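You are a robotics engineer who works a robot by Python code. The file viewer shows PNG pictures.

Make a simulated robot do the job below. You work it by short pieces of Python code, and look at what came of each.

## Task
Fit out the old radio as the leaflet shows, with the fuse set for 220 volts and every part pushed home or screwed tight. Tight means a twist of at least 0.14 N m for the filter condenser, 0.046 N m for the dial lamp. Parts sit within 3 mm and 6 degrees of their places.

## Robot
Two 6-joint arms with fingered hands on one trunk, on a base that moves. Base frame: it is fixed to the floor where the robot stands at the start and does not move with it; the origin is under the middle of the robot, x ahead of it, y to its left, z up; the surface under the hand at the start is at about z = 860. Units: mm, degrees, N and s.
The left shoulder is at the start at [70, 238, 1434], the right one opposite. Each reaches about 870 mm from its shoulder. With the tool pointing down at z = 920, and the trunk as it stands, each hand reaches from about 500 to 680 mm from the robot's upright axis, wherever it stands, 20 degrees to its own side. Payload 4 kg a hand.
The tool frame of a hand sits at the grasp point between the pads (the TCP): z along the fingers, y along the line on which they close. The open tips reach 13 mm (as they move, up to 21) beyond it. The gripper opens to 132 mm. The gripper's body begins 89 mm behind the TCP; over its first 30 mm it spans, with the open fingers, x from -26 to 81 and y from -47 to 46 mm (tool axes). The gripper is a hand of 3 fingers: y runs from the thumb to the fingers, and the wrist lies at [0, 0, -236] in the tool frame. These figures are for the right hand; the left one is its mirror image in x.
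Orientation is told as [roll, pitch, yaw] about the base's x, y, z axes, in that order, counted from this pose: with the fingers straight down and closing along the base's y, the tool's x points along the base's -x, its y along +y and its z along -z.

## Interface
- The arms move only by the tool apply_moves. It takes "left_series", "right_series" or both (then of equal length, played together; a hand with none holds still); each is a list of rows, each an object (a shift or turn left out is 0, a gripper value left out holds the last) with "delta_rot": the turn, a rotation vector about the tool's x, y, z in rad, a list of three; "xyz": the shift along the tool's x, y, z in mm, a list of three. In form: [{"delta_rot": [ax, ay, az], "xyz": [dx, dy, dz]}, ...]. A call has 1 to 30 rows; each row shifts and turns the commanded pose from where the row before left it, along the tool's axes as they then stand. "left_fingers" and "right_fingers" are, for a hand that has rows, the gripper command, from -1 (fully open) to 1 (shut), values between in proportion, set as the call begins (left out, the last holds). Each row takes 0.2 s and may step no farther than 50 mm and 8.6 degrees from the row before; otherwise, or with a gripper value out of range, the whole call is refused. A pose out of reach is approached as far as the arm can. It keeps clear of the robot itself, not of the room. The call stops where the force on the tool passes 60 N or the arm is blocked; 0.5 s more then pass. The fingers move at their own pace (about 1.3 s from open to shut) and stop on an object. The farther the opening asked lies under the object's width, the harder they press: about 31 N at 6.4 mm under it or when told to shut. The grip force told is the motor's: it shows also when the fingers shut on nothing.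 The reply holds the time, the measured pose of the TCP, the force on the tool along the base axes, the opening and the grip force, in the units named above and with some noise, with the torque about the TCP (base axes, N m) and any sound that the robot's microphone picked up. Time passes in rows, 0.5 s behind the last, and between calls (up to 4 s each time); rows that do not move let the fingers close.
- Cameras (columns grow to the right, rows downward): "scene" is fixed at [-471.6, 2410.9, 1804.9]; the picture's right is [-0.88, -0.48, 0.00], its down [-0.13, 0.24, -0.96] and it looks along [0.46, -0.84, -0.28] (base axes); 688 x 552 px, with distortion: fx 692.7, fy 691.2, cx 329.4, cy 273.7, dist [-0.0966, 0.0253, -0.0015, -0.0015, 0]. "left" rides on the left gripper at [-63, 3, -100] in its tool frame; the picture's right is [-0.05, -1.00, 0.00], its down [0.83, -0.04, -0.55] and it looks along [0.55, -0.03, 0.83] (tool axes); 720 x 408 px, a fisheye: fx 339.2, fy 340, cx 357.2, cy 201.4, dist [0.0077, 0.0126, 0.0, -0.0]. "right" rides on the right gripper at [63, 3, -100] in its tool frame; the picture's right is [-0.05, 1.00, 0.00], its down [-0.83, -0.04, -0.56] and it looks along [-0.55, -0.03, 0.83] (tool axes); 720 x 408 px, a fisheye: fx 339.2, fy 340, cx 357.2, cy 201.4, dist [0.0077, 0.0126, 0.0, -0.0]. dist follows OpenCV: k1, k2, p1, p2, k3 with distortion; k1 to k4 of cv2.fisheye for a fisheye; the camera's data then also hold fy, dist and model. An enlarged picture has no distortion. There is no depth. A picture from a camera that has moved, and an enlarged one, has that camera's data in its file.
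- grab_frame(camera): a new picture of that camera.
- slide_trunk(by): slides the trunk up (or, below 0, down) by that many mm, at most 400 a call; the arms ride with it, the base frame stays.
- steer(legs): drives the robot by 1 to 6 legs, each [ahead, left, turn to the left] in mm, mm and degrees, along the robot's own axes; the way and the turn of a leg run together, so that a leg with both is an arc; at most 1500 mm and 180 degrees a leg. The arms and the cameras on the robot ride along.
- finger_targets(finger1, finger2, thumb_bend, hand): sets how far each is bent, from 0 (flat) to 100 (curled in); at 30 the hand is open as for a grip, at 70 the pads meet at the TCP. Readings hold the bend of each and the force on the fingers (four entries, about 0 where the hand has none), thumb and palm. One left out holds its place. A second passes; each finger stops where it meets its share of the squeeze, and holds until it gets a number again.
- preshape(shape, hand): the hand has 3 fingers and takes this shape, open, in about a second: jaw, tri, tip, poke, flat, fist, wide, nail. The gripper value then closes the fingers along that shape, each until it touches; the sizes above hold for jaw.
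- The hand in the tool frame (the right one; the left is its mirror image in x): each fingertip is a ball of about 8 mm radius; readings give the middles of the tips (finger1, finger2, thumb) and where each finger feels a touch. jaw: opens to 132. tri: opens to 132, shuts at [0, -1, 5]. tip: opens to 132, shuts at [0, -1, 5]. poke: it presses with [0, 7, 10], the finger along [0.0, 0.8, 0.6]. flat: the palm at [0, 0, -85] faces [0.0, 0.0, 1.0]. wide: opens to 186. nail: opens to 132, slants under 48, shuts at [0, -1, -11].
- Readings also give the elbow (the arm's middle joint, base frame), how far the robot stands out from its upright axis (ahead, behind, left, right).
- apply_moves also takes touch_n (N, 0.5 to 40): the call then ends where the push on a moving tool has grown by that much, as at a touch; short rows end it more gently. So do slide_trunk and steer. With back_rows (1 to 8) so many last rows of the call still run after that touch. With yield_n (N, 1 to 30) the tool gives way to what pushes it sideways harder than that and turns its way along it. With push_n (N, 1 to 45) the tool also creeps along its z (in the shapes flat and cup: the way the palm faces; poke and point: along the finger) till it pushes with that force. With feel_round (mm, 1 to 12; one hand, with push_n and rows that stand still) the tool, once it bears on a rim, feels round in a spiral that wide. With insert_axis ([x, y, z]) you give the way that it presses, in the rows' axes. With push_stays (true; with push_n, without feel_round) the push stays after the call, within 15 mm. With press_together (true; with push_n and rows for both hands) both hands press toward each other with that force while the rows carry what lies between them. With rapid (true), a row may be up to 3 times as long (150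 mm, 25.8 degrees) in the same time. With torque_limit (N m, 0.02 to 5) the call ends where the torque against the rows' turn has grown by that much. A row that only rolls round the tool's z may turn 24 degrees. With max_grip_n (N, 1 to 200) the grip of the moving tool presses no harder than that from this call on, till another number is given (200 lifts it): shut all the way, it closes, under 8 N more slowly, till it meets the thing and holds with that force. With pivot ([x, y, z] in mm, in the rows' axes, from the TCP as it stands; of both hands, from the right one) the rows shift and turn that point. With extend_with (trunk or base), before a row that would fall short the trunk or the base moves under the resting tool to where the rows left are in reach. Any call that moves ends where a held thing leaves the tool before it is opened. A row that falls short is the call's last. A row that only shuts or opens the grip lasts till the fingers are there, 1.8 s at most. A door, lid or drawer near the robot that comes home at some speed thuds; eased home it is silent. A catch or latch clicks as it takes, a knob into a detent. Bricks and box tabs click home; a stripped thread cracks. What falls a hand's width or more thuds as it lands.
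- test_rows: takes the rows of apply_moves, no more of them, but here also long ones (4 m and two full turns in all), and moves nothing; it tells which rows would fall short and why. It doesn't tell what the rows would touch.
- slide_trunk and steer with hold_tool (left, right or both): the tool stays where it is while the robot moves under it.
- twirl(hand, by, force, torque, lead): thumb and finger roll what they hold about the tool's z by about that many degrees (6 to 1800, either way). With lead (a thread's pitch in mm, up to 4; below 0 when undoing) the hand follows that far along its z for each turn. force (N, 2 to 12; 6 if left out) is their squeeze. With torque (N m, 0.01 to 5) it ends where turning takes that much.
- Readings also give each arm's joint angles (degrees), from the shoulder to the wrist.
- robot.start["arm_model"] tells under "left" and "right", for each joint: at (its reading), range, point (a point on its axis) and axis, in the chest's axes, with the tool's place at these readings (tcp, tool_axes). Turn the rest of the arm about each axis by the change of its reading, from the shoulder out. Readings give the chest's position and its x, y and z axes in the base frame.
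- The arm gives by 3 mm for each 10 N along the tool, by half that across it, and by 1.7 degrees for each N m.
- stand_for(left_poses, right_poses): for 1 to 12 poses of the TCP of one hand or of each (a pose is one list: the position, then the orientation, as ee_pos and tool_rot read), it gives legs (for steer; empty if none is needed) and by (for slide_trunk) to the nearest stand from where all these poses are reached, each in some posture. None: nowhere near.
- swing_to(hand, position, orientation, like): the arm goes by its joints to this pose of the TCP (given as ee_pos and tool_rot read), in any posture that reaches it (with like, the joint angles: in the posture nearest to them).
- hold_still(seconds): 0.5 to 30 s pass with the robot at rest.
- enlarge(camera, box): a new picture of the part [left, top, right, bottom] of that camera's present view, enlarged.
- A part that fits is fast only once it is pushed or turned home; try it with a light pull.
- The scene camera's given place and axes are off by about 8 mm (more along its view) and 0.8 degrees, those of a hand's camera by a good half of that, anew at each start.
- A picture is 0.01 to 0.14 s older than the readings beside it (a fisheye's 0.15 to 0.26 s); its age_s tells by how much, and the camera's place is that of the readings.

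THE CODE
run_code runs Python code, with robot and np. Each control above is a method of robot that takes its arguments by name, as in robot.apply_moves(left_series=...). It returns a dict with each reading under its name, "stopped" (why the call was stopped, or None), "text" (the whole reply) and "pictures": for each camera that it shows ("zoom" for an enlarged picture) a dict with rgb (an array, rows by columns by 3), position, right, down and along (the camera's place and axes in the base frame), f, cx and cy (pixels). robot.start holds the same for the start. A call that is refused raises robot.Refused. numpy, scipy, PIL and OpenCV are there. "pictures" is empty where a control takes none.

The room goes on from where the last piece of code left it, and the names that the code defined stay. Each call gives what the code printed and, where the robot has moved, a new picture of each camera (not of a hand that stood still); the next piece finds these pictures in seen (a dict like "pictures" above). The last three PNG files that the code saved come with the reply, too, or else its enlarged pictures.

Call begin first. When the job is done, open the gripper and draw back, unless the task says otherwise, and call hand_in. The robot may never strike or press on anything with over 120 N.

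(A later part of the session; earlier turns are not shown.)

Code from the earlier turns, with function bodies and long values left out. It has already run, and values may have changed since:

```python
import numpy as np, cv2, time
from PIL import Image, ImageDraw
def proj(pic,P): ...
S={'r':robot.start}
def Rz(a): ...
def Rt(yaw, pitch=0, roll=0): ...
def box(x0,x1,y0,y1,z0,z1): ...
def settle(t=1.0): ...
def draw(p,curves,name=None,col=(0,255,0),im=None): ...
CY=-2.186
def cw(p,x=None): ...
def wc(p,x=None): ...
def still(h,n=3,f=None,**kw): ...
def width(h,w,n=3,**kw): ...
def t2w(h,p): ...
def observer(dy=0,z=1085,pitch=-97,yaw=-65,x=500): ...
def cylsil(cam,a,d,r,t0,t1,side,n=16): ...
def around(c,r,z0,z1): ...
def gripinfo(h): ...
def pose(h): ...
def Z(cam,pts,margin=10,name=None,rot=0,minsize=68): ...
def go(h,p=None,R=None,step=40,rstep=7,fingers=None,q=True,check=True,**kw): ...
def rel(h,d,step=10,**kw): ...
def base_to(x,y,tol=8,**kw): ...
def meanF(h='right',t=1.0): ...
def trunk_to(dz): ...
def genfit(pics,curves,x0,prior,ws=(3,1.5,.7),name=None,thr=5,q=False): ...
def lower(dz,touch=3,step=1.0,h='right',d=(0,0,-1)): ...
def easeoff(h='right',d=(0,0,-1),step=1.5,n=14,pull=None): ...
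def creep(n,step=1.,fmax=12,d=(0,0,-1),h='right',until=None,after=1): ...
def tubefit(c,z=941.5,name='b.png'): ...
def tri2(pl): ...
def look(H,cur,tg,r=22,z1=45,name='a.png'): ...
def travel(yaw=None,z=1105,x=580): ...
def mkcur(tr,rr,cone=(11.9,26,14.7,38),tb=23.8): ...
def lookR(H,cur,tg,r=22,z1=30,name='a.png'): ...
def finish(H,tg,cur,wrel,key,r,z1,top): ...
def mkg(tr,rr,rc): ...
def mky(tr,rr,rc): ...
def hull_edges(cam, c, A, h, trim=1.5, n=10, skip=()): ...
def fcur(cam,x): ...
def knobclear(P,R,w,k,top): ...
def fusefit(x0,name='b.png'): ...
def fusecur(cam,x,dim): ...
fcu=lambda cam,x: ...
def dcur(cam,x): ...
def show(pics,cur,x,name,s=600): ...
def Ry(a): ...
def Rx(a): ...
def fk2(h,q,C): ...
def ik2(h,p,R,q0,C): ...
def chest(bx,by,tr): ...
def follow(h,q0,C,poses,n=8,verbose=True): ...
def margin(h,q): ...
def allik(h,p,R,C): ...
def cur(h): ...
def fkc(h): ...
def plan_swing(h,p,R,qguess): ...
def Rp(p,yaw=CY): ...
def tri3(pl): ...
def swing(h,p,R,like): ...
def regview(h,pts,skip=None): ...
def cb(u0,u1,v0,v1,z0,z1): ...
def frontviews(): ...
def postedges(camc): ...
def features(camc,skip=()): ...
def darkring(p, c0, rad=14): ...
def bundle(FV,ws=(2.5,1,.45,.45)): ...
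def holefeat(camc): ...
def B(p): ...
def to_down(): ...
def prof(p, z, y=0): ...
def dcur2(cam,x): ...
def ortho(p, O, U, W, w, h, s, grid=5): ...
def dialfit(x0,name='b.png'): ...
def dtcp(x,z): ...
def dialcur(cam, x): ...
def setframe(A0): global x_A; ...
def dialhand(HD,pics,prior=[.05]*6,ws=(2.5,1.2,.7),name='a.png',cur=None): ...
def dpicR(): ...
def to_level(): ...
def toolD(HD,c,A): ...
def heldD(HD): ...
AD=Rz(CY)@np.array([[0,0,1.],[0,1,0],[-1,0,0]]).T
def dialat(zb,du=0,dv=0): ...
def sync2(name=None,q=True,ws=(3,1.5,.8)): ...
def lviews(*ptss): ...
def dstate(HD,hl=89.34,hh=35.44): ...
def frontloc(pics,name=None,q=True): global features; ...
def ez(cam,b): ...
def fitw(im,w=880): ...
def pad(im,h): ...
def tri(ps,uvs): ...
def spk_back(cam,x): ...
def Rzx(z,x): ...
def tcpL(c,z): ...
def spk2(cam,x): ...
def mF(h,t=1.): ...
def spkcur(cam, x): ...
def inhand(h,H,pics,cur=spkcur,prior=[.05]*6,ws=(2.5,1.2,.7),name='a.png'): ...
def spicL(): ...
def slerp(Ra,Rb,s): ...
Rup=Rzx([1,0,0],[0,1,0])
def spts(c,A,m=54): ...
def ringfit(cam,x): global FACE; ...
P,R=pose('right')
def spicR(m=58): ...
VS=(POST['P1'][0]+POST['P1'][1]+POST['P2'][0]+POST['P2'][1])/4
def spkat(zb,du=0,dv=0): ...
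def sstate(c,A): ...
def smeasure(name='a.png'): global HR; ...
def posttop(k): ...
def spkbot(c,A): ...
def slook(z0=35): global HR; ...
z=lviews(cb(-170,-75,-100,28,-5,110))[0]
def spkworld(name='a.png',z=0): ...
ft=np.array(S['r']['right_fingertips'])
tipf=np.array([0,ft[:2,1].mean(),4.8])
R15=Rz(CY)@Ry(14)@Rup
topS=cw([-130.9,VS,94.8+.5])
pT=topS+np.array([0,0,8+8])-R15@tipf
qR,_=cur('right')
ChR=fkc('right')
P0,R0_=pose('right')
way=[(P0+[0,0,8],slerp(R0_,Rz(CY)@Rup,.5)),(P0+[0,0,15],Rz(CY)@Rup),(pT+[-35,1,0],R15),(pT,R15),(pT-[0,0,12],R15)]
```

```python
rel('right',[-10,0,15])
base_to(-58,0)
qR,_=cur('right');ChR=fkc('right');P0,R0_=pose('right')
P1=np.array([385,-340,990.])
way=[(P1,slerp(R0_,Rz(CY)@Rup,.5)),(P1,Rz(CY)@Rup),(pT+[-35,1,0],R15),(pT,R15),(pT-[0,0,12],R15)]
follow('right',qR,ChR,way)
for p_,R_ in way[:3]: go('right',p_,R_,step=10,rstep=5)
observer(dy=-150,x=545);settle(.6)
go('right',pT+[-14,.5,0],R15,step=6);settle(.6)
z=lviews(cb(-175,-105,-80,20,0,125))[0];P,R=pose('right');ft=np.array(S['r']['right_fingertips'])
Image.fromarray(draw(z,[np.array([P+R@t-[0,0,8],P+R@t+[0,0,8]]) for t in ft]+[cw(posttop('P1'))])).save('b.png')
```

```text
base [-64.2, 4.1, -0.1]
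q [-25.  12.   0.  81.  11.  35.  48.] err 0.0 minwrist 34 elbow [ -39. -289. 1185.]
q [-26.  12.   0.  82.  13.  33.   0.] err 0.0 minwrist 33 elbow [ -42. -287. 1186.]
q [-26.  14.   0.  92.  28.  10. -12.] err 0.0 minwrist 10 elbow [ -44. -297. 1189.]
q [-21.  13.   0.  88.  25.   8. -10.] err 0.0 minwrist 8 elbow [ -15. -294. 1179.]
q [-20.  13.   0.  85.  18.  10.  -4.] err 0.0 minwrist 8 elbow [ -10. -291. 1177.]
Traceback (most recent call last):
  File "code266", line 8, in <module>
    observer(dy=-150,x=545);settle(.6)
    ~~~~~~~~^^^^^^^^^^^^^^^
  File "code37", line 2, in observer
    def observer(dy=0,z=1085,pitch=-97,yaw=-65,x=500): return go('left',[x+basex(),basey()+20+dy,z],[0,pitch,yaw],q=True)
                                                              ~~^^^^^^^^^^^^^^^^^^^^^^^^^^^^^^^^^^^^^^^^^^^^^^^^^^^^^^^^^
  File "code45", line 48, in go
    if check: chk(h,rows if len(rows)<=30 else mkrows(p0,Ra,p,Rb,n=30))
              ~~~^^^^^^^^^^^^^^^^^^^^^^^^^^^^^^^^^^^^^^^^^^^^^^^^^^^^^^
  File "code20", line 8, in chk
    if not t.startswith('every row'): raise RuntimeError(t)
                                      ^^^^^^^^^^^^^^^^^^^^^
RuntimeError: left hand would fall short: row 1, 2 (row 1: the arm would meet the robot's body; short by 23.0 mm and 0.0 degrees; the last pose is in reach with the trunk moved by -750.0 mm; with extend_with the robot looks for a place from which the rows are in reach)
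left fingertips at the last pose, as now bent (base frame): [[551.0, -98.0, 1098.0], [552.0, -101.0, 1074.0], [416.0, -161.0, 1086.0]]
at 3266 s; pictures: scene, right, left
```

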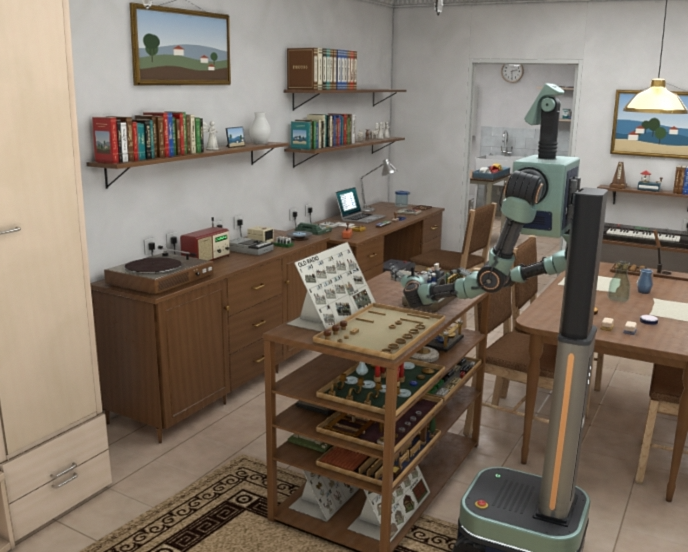

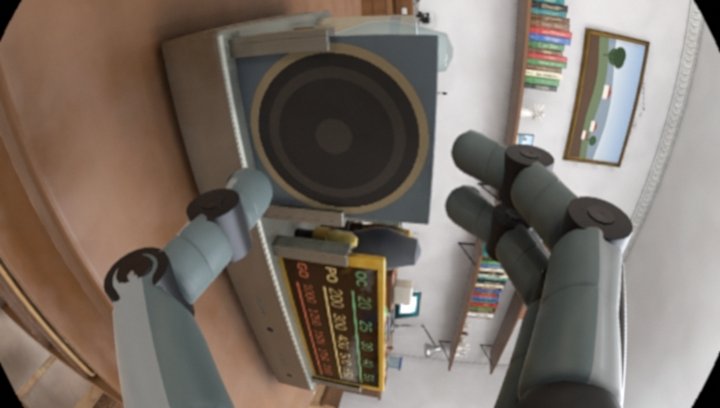

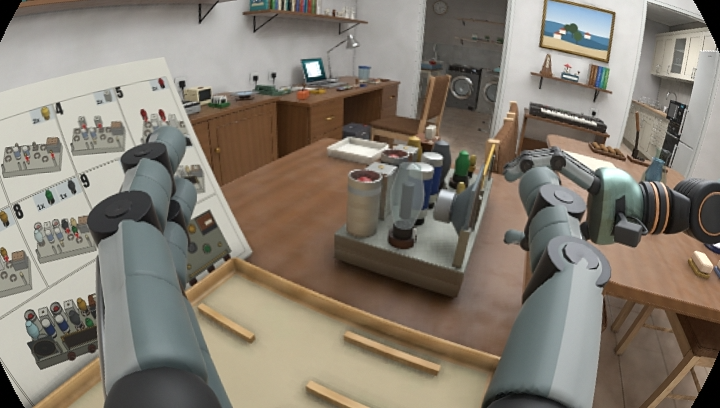

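```python
go('right',pT+[-14,.5,0],R15,step=6);go('right',pT,R15,step=4,touch_n=2);settle(.6)
z=lviews(cb(-175,-105,-80,20,0,125))[0];P,R=pose('right');ft=np.array(S['r']['right_fingertips'])
Image.fromarray(draw(z,[np.array([P+R@t-[0,0,8],P+R@t+[0,0,8]]) for t in ft]+[cw(posttop('P1'))])).save('b.png');print(S['r']['right_joint angles'],meanF())
```

```text
[-20.9, 13.4, 0.0, 88.9, 27.9, 8.3, -14.7] [ 0.28  0.25 -0.09]
at 3271 s; pictures: scene, right, b.png
```

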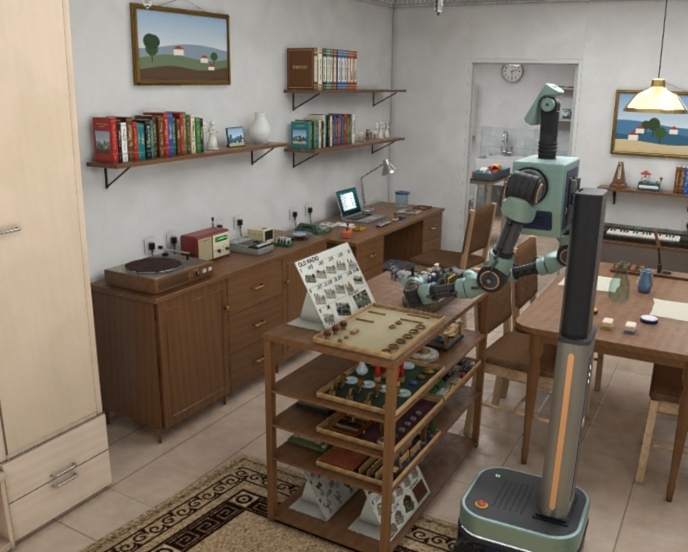

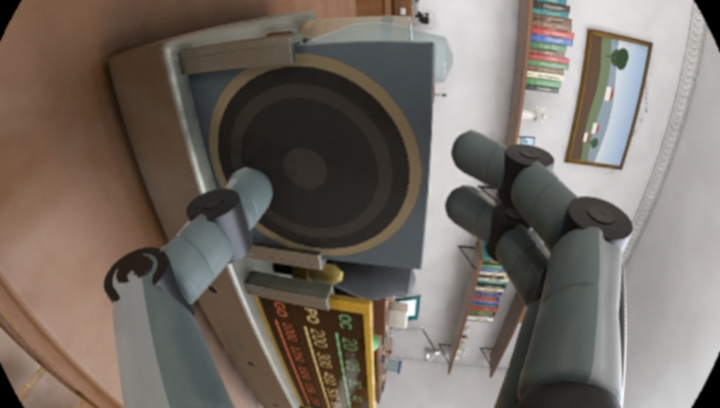

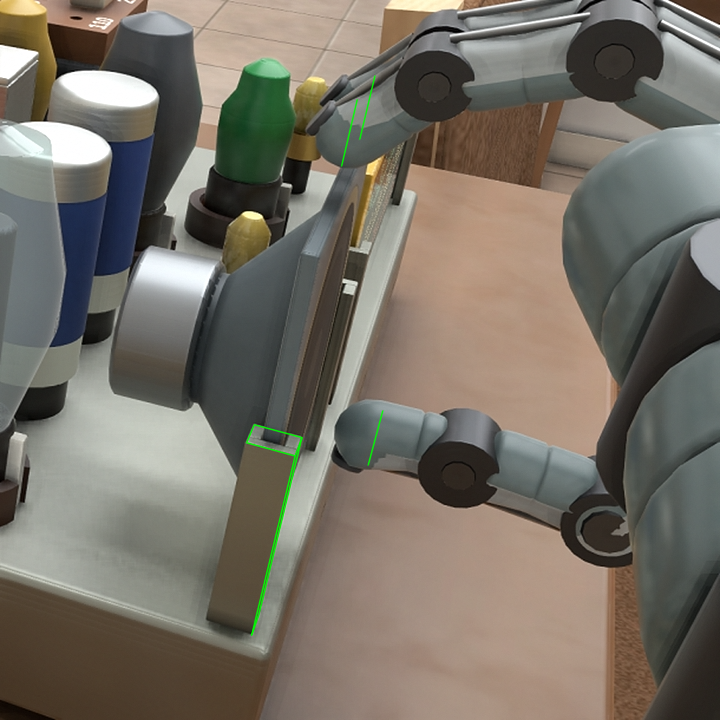

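```python
rel('right',[-.6,0,0],check=False)
lower(11,touch=2,step=.7)
creep(16,1.,fmax=18,until='snap')
print(S['r']['right_finger forces'],S['r']['right_touch'])
z=Z('left',cb(-175,-105,-80,20,0,125),0);Image.fromarray(z['rgb']).save('b.png')
easeoff()
rel('right',[0,0,8],step=4,check=False)
rel('right',[-45,2,0],step=10);settle(.7)
spkworld()
```

```text
moved [-0.7 -1.8 -8.9] F [-0.9, -0.1, 1.7] stop stopped in row 16 (right hand): the force on the tool change
0 [ 0.7 -0.5  2.8] z 968.4 w 65.8
1 [ 0.1 -0.4  3.9] z 968.1 w 65.7
2 [ 0.1 -0.4  5.4] z 967.8 w 65.7
3 [-0.2 -0.6  6.7] z 967.4 w 66.2
4 [-0.4 -0.   7.6] z 967.6 w 65.8
5 [ 0.5 -0.5  8.8] z 967.2 w 65.8
6 [ 0.2 -0.3  9.7] z 967.0 w 66.2
7 [ 0.4 -0.9 11.8] z 966.9 w 66.1
8 [ 0.4 -1.5 13.3] z 966.8 w 65.9
9 [ 0.  -1.4 14.4] z 966.5 w 66.4
10 [ 0.  -1.6 16.4] z 967.2 w 65.8
11 [-0.5 -0.5 18.3] z 968.3 w 65.9
[8.8, 9.2, 0.0, 0.0, 0.0, 0.0] [[12.0, 35.5, 5.7], [-12.7, 36.0, 6.3], None]
eased 10 [ 0.2 -0.2  0.2]
fit [ 448.933 -338.115  954.103    0.195    0.792   -0.252] inl 115/145
   bottom left [-133.18   19.42    2.94] bottom right [-132.87  -75.08    2.52] mid v 2.22 top u -131.72
fit [ 449.562 -340.14   952.509    0.218    1.574    0.391] inl 73/107
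   bottom left [-133.15   16.89    0.8 ] bottom right [-132.78  -77.61    1.44] mid v -0.31 top u -130.37
at 3311 s; pictures: scene, right, b.png, a.png
```

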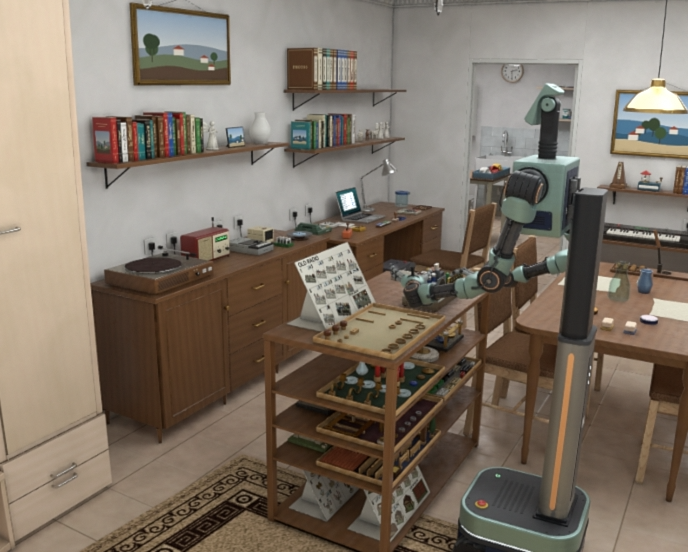

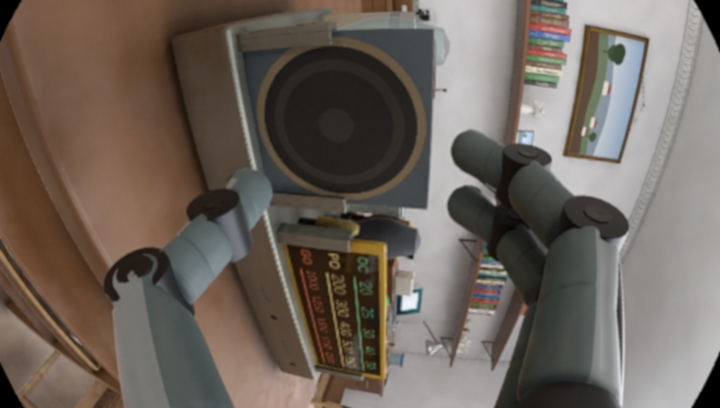

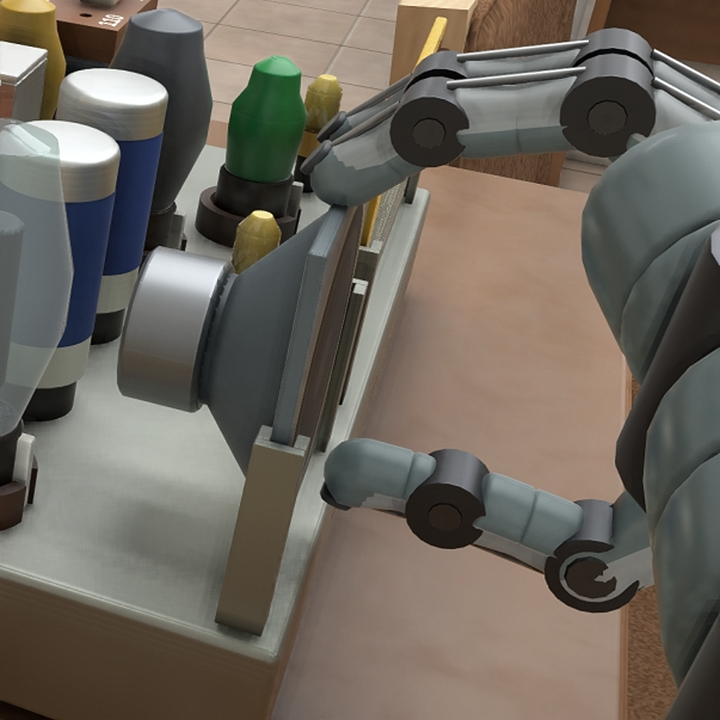

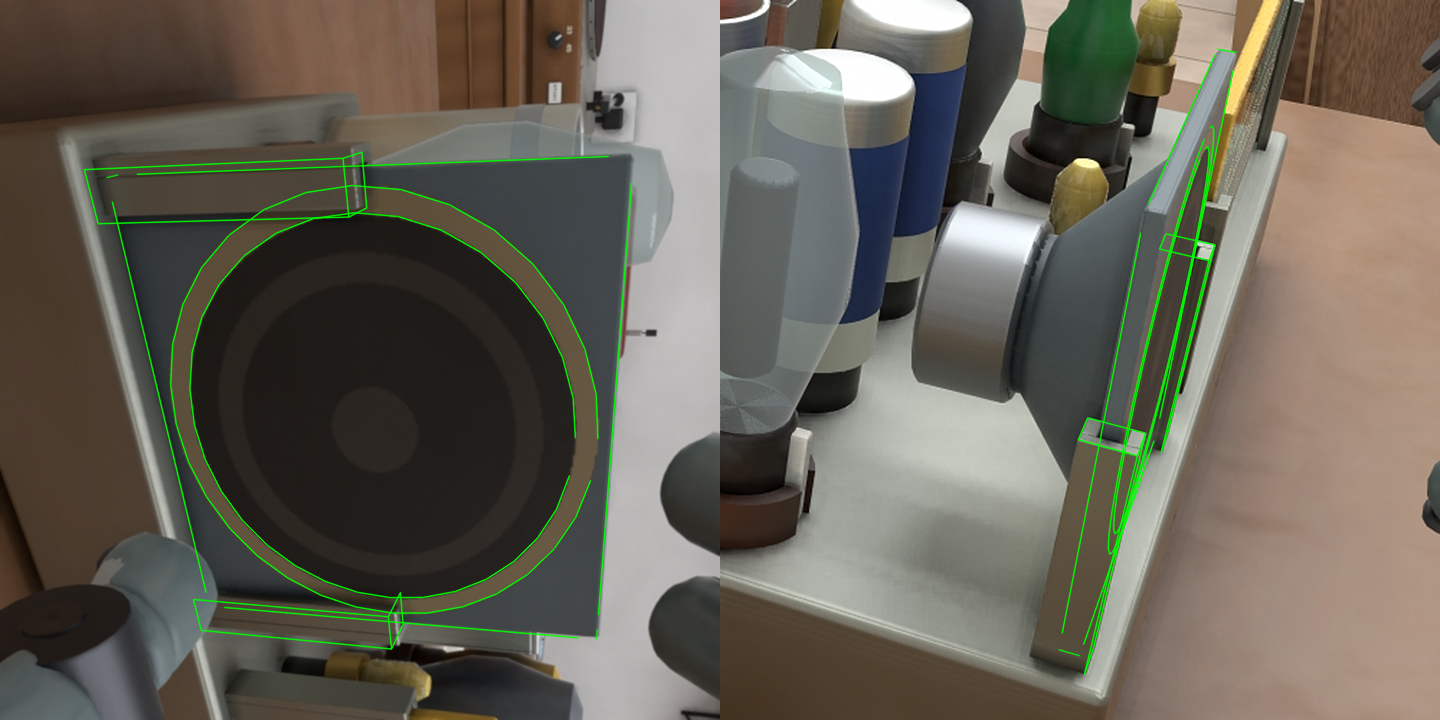

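```python
zb_=Z('right',cb(-140,-128,-60,0,-8,12),0);Image.fromarray(zb_['rgb']).save('b.png')
rel('right',[-8,0,0]);go('right',pose('right')[0]+[0,0,10],Rp(90,0),rstep=4)
go('right',B([395,-510,1055]),Rp(90,0),step=15)
width('right',42,4)
observer()
base_to(-58,230)
print(S['r']['right_joint angles'])
to_down()
print(S['r']['right_joint angles'],S['r']['right_ee_pos'])
```

```text
base [-57.6, 232.8, 0.6]
[-30.8, 11.0, 0.0, 98.0, 14.3, 23.2, -3.9]
swung [431.9, -66.0, 1051.0] [58.2, 0.0, -90.2] [-24.4, 17.2, 0.0, 116.5, 3.0, -33.8, 14.8]
[34.8, 10.4, 0.0, 78.1, 9.2, -113.0, -2.1] [523.5, -78.1, 1106.2]
at 3330 s; pictures: scene, right, left, b.png
```

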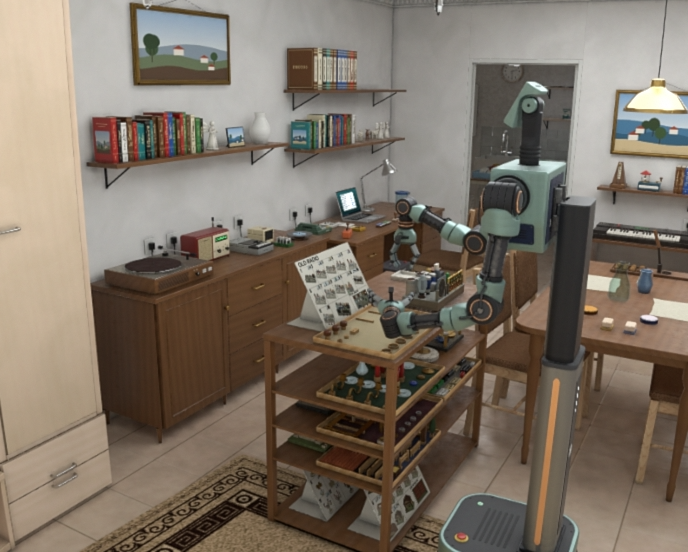

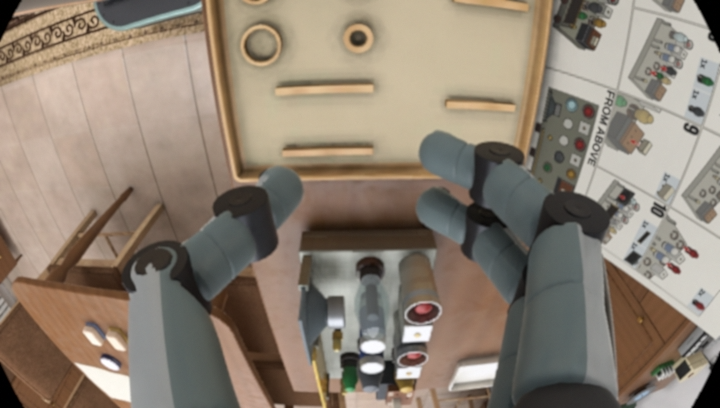

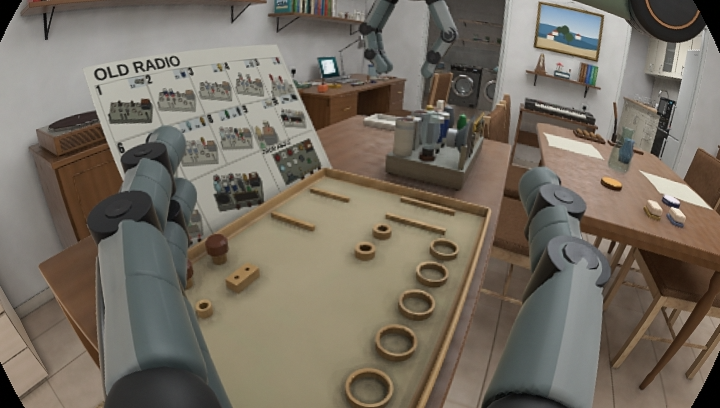

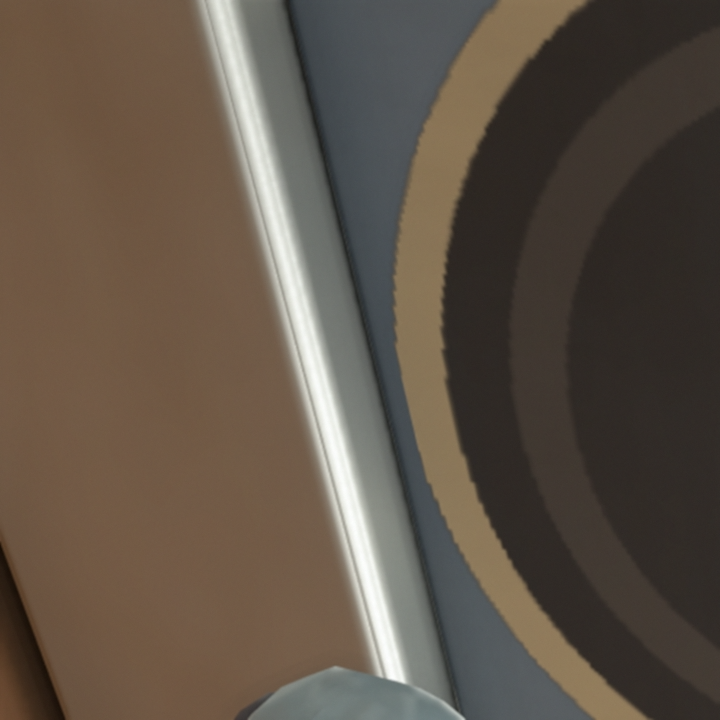

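```python
travel(0,z=1080)
base_to(-40,420);base_to(22,420);trunk_to(-10)
RK=Rt(0,-10)
go('right',[660,125,990],RK);go('right',[685,121,945],RK,step=10);settle(.7)
KN=[np.array(v) for v in ((690,120.5),(691.6,180.7),(695,243))]
ps=[Z('right',around(k,22,865,902),3) for k in KN]
Image.fromarray(np.hstack([cv2.resize(p['rgb'],(600,600),interpolation=cv2.INTER_AREA) for p in ps if p is not None])).save('a.png')
pl=[Z('left',around(k,22,865,902),3) for k in KN]
Image.fromarray(np.hstack([cv2.resize(p['rgb'],(600,600),interpolation=cv2.INTER_AREA) for p in pl if p is not None])).save('b.png')
print(S['r']['right_joint angles'])
```

```text
base [-41.0, 415.4, -0.0]
base [26.1, 425.5, 0.1]
[40.7, 6.8, 0.0, 49.5, 5.9, -80.1, -94.3]
at 3344 s; pictures: scene, right, left, a.png, b.png
```

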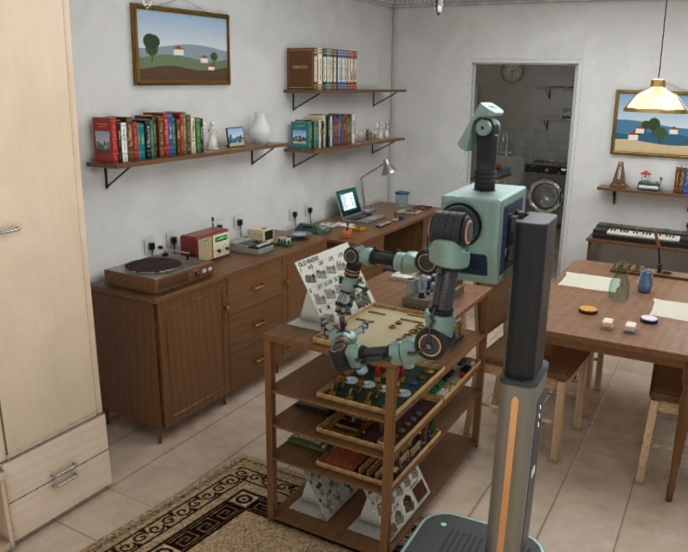

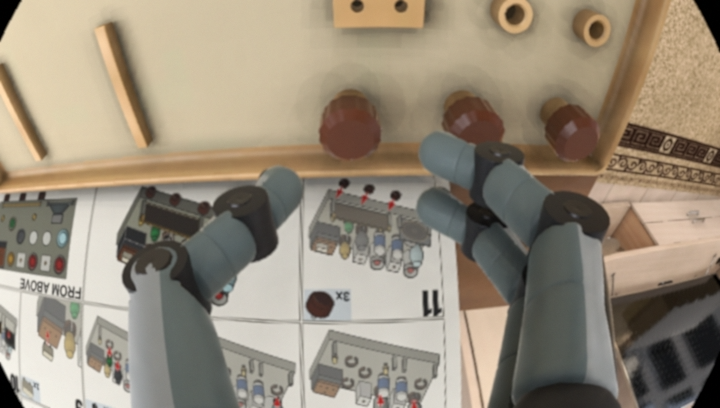

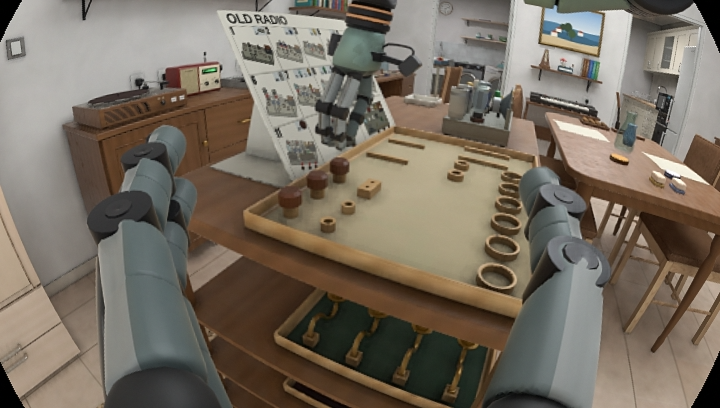

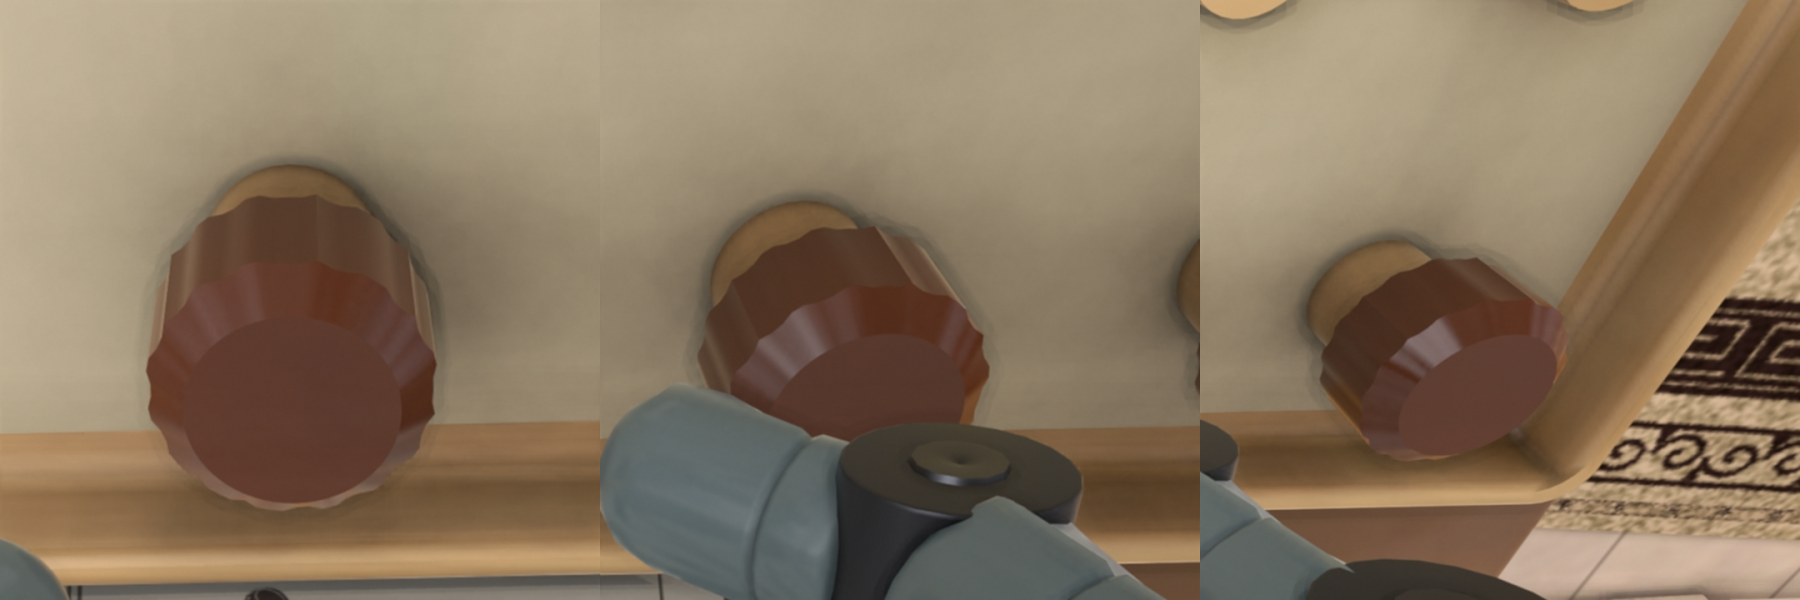

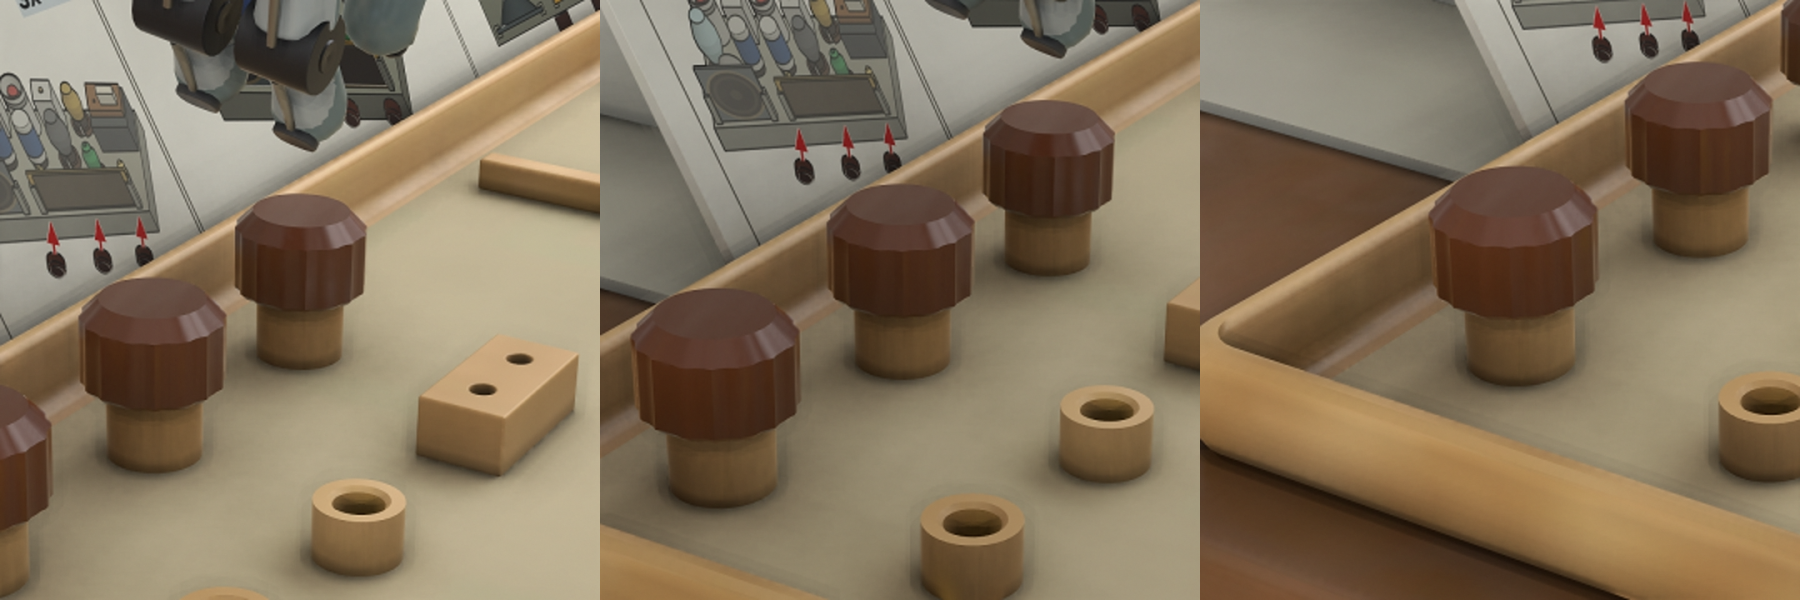

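```python
KM=dict(rt=10.9,r=14.45,h=18.5,ch=4.3,rs=3.0,ls=15.)
def knobcur(cam,x,shaft=False):
    # x[:3]: centre of the flat top; A[:,2]: axis out of the top
    A=x_A(np.r_[x[:5],0]);a=x[:3];d=A[:,2];k=KM;out=[]
    v=cam-a;hc=v@d;v=v-d*hc;e=v/np.linalg.norm(v);f=np.cross(d,e)
    def arc(r,t,a0,a1,n=16):
        an=np.radians(np.linspace(a0,a1,n));o=np.cos(an)[:,None]*e+np.sin(an)[:,None]*f;P=a+t*d+r*o;return (P,P+o)
    if hc>3: out+=[arc(k['rt'],0,0,350,28),arc(k['r'],-k['h'],-65,65),arc(k['r'],-k['ch'],-80,80)]
    for sd in (-1,1):
        out.append(cylsil(cam,a,d,k['r']+.1,-k['h']+1,-k['ch']-1,sd,n=10))
        if shaft: out.append(cylsil(cam,a,d,k['rs'],-k['h']-k['ls']+2,-k['h']-4,sd,n=10))
    return out
setframe(np.eye(3))
def kfit2(cam,x):
    KM.update(rt=x[5],r=x[6],h=x[7],ch=x[8]);return knobcur(cam,x[:5])
for pics in ([ps[0]],[pl[0]]):
    xk=genfit(pics,kfit2,[690,120.5,900,0,0,10.9,14.45,18.5,4.3],[.02,.02,1,2,2,.1,.1,.1,.1],ws=(3,1.5,.8),thr=3)
    show(pics,kfit2,xk,'a.png' if pics[0] is ps[0] else 'b.png')
```

```text
fit [688.595 117.802 899.997   0.014  -0.001  13.85   13.767  14.181   2.685] inl 36/58
fit [690.574 118.466 900.002   0.01   -0.017  10.888  14.586  18.113   3.984] inl 66/74
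at 3344 s; pictures: a.png, b.png
```

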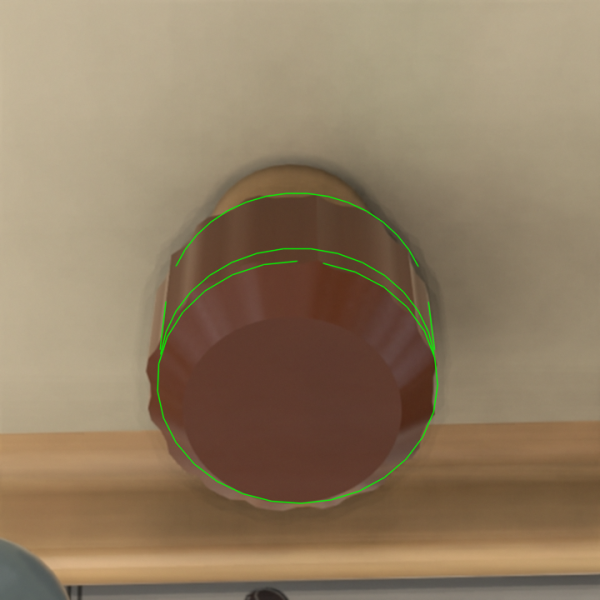

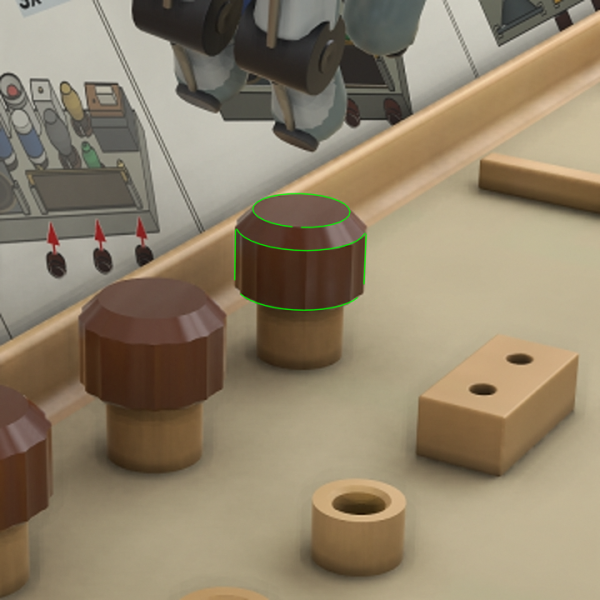

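```python
KM.update(rt=10.9,r=14.5,h=18.2,ch=4.1)
from scipy.ndimage import map_coordinates,gaussian_filter
def escore(p,curs):
    # mean colour step across the projected curves
    im=p.get('_sm')
    if im is None: im=p['_sm']=gaussian_filter(p['rgb'].astype(float),(1.5,1.5,0))
    sc=[]
    for P,Po in curs:
        uv=proj(p,P);t=np.gradient(uv,axis=0);t/=np.linalg.norm(t,axis=1)[:,None]+1e-9;n=np.c_[t[:,1],-t[:,0]]
        g=lambda q:np.array([map_coordinates(im[...,i],[q[:,1],q[:,0]],order=1,mode='nearest') for i in range(3)]).T
        sc.append(np.minimum(np.linalg.norm(g(uv+3*n)-g(uv-3*n),axis=1),14))
    return np.concatenate(sc).mean()
def kfind(p,c,z=900,rng=5,name='a.png',pz=.5):
    setframe(np.eye(3));best=[]
    for dx in np.arange(-rng,rng+.1,.5):
        for dy in np.arange(-rng,rng+.1,.5):
            x=np.array([c[0]+dx,c[1]+dy,z,0,0.]);best.append((escore(p,knobcur(p['position'],x)),dx,dy))
    s,dx,dy=max(best)
    x=genfit([p],knobcur,[c[0]+dx,c[1]+dy,z,0,0],[.02,.02,pz,2,2],ws=(1.2,.8,.6),thr=2)
    if name: show([p],knobcur,x,name)
    return x
xk=kfind(ps[0],KN[0],pz=.05)
```

```text
fit [690.672 117.124 901.161  -0.002   0.006] inl 49/65
at 3344 s; pictures: a.png
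```

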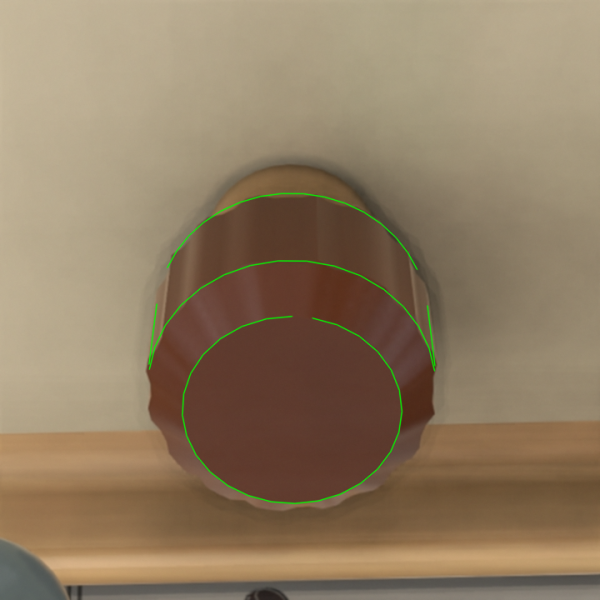

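```python
def ktcp(c,z): return np.r_[c[:2],z]-RK@np.array([0,1.4,4.6])
def kapproach(c,ztop=900.5,rng=5):
    width('right',43)
    go('right',ktcp(c,ztop+35),RK,step=15);go('right',ktcp(c,ztop+18),RK,step=6);settle(.7)
    x=kfind(Z('right',around(c,22,865,902),3),c,ztop,rng=rng,pz=.5,name=None);c=x[:2]
    go('right',ktcp(c,ztop+14),RK,step=6)
    r=go('right',ktcp(c,ztop-8.5),RK,step=3,touch_n=2.5)
    if r['stopped']: raise RuntimeError('touch')
    settle(.7)
    p=Z('right',around(c,26,865,902),3);x=kfind(p,c,ztop,rng=2,pz=.1,name=None)
    P,R=pose('right');print('top in hand',(x[:3]-P)@R,' wanted',(np.r_[c,ztop]-ktcp(c,ztop-8.5))@RK)
    pl=Z('left',around(c,32,870,915),3)
    Image.fromarray(np.hstack([draw(p,[P for P,Po in knobcur(p['position'],x)]),pl['rgb']])).save('a.png')
    return x
xk=kapproach(xk[:2],rng=2)
```

```text
fit [690.642 117.549 900.567  -0.006   0.01 ] inl 52/65
fit [691.216 117.292 900.608  -0.006   0.013] inl 49/62
top in hand [-2.138  0.927 -3.995]  wanted [-1.476  1.4   -3.771]
at 3351 s; pictures: scene, right, a.png
```

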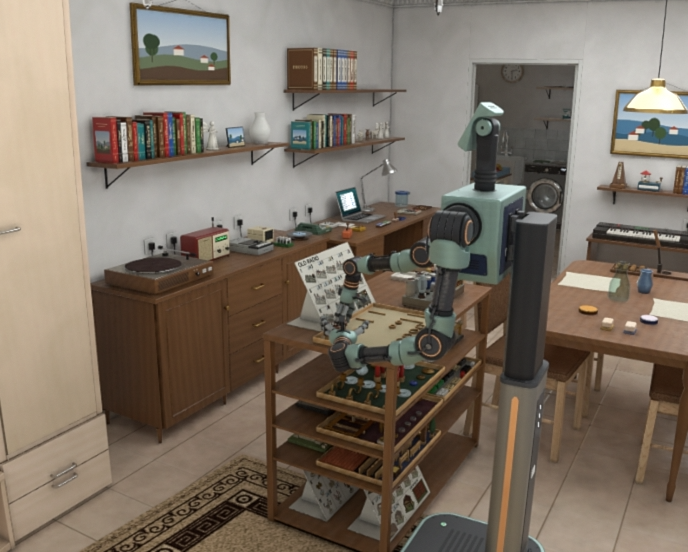

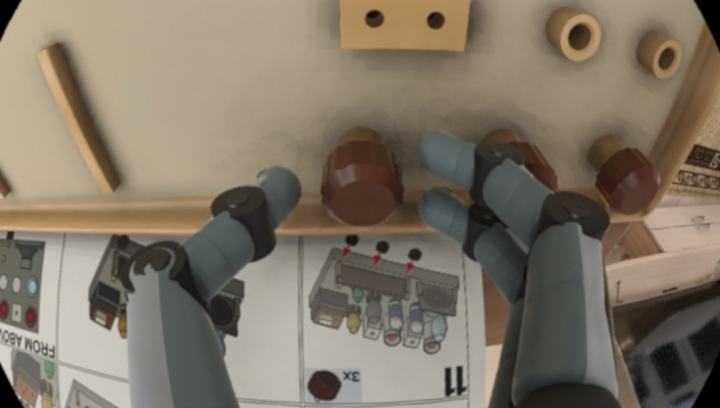

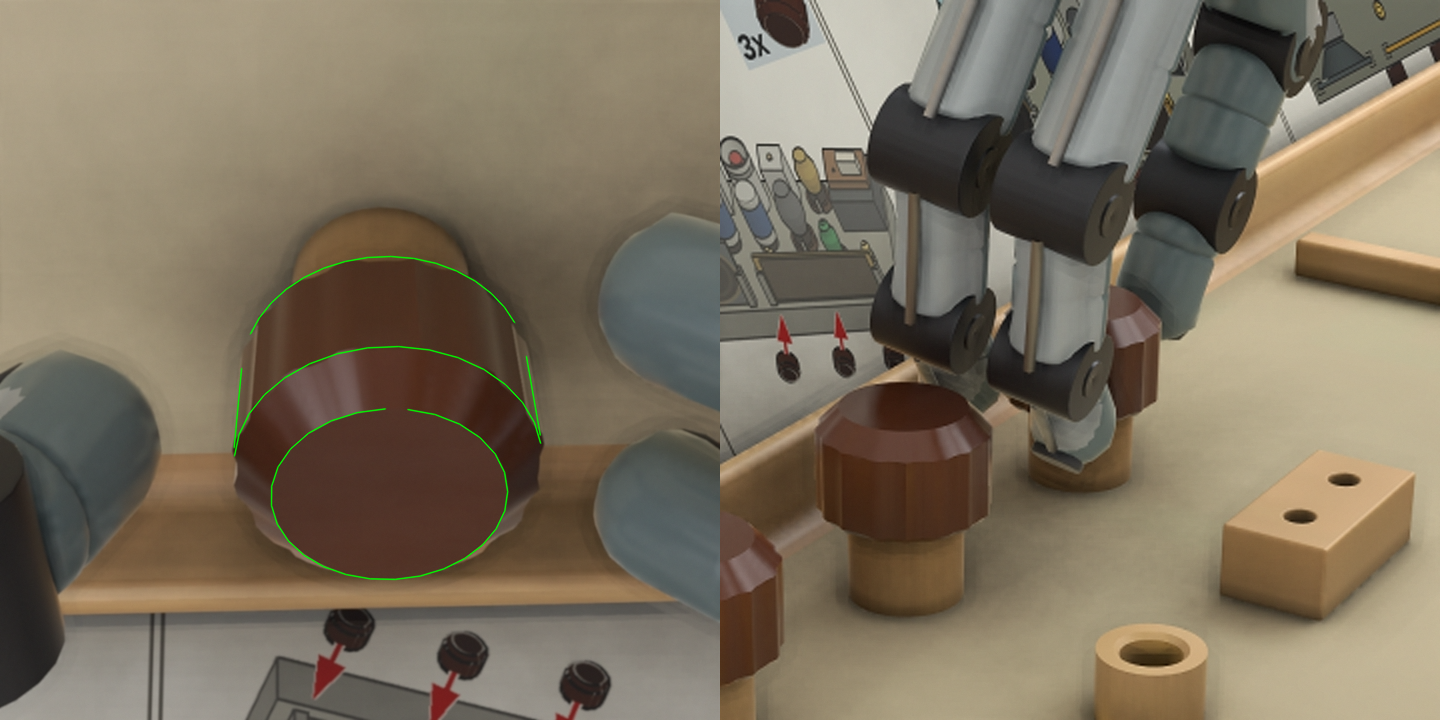

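```python
def kgrip(x,ztop=900.5):
    go('right',ktcp(x[:2],ztop-8.5),RK,step=2)
    still('right',7,1.0,max_grip_n=16);still('right',4);gripinfo('right');F=meanF();print(F)
    if np.hypot(F[0],F[1])>1.5: rel('right',np.r_[np.clip(F[:2]*.2,-1,1),0],check=False);print(meanF())
    r=lower(22,touch=5,step=1,d=(0,0,1))
    if r['stopped']: raise RuntimeError('stuck')
    rel('right',[0,0,25],step=8);settle(.7);print(meanF());gripinfo('right')
    return (RK.T@(np.r_[x[:2],ztop]-ktcp(x[:2],ztop-8.5)),RK.T@np.eye(3))
HK=kgrip(xk)
def kpicR(): return Z('right',t2w('right',box(-22,26,-22,24,-8,36)),2)
def kpts(H): c,A=heldD(H);return c+box(-20,20,-20,20,-40,4)@A.T
pr=kpicR();pl=Z('left',kpts(HK),2)
c,A=heldD(HK);setframe(A)
Image.fromarray(np.hstack([draw(pr,[P for P,Po in knobcur(pr['position'],np.r_[c,0,0])]),pl['rgb']])).save('a.png')
```

```text
w 22.2 g 10.9 ff [6.1, 4.3, 0.1, 0.0, 10.3, 0.0] tips [[12.1, 19.2, 5.1], [-12.4, 20.5, 5.1], [0.1, -19.0, 3.4]]
[-0.11  0.04  0.12]
moved [ 0.2  0.1 21.9] F [0.4, -0.3, -0.2] stop 
[-0.07  0.17 -0.39]
w 22.3 g 11.7 ff [6.1, 4.6, 0.0, 0.0, 10.5, 0.0] tips [[11.9, 18.5, 4.7], [-11.9, 19.1, 5.5], [0.1, -19.0, 3.4]]
at 3364 s; pictures: scene, right, a.png
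```

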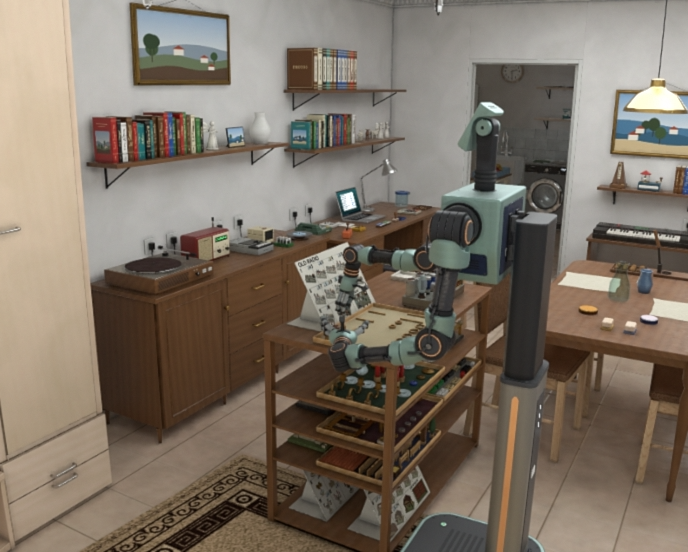

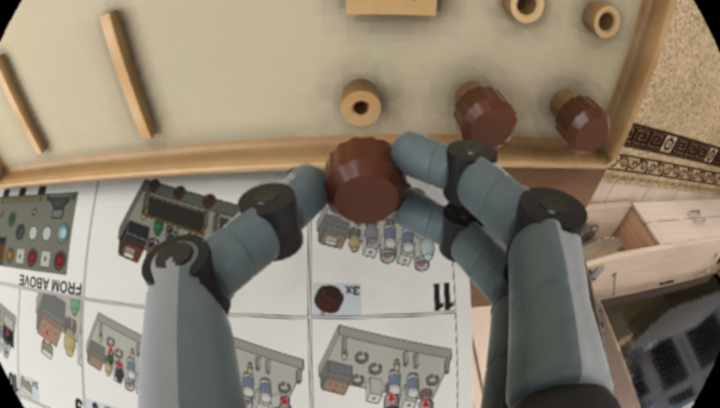

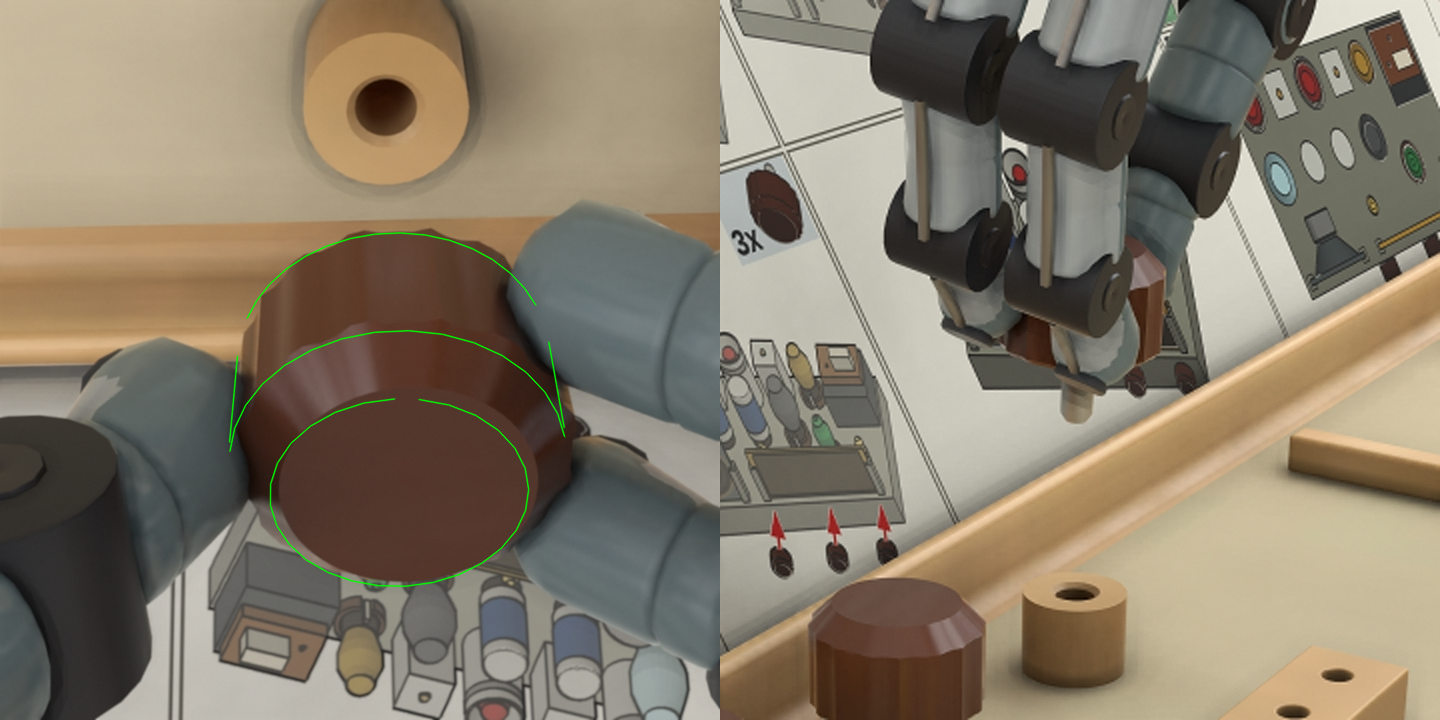

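```python
def kin(H,pics,prior=(.05,.05,.05,.05,.05),ws=(1.5,1,.6),shaft=False,name=None):
    P,R=pose('right');setframe(R@H[1]);x0=np.r_[P+R@H[0],0,0]
    cur_=lambda cam,x:knobcur(cam,x,shaft)
    x=genfit(pics,cur_,x0,prior,ws=ws,thr=2);A=x_A(np.r_[x,0]);H=(R.T@(x[:3]-P),R.T@A)
    ax=-H[1][:,2];print('top in hand',H[0].round(2),'shaft dir deg (x,y)',np.degrees(np.arctan2(ax[:2],ax[2])).round(2),'tip',(H[0]+ax*(KM['h']+KM['ls'])).round(2))
    if name: show(pics,cur_,x,name)
    return H
HK=kin(HK,[kpicR()],name='b.png')
go('right',[620,150,1000],RK)
KV=[]
for yaw in (-90,-180):
    go('right',[600,200,1010],Rt(yaw,0)@Ry(0),rstep=8);settle(.8)
    KV.append((Z('left',kpts(HK),2),pose('right')))
Image.fromarray(np.hstack([v[0]['rgb'] for v in KV])).save('a.png');gripinfo('right')
```

```text
fit [690.524 117.971 947.403  -0.98   -1.897] inl 53/63
top in hand [-0.81  2.25 -3.6 ] shaft dir deg (x,y) [ 8.1  -0.99] tip [ 3.87  1.68 29.26]
w 22.2 g 15.9 ff [8.6, 6.5, 0.1, 0.0, 14.3, 0.0] tips [[11.9, 18.5, 4.7], [-11.9, 19.1, 5.5], [0.1, -19.0, 3.4]]
at 3373 s; pictures: scene, right, b.png, a.png
```

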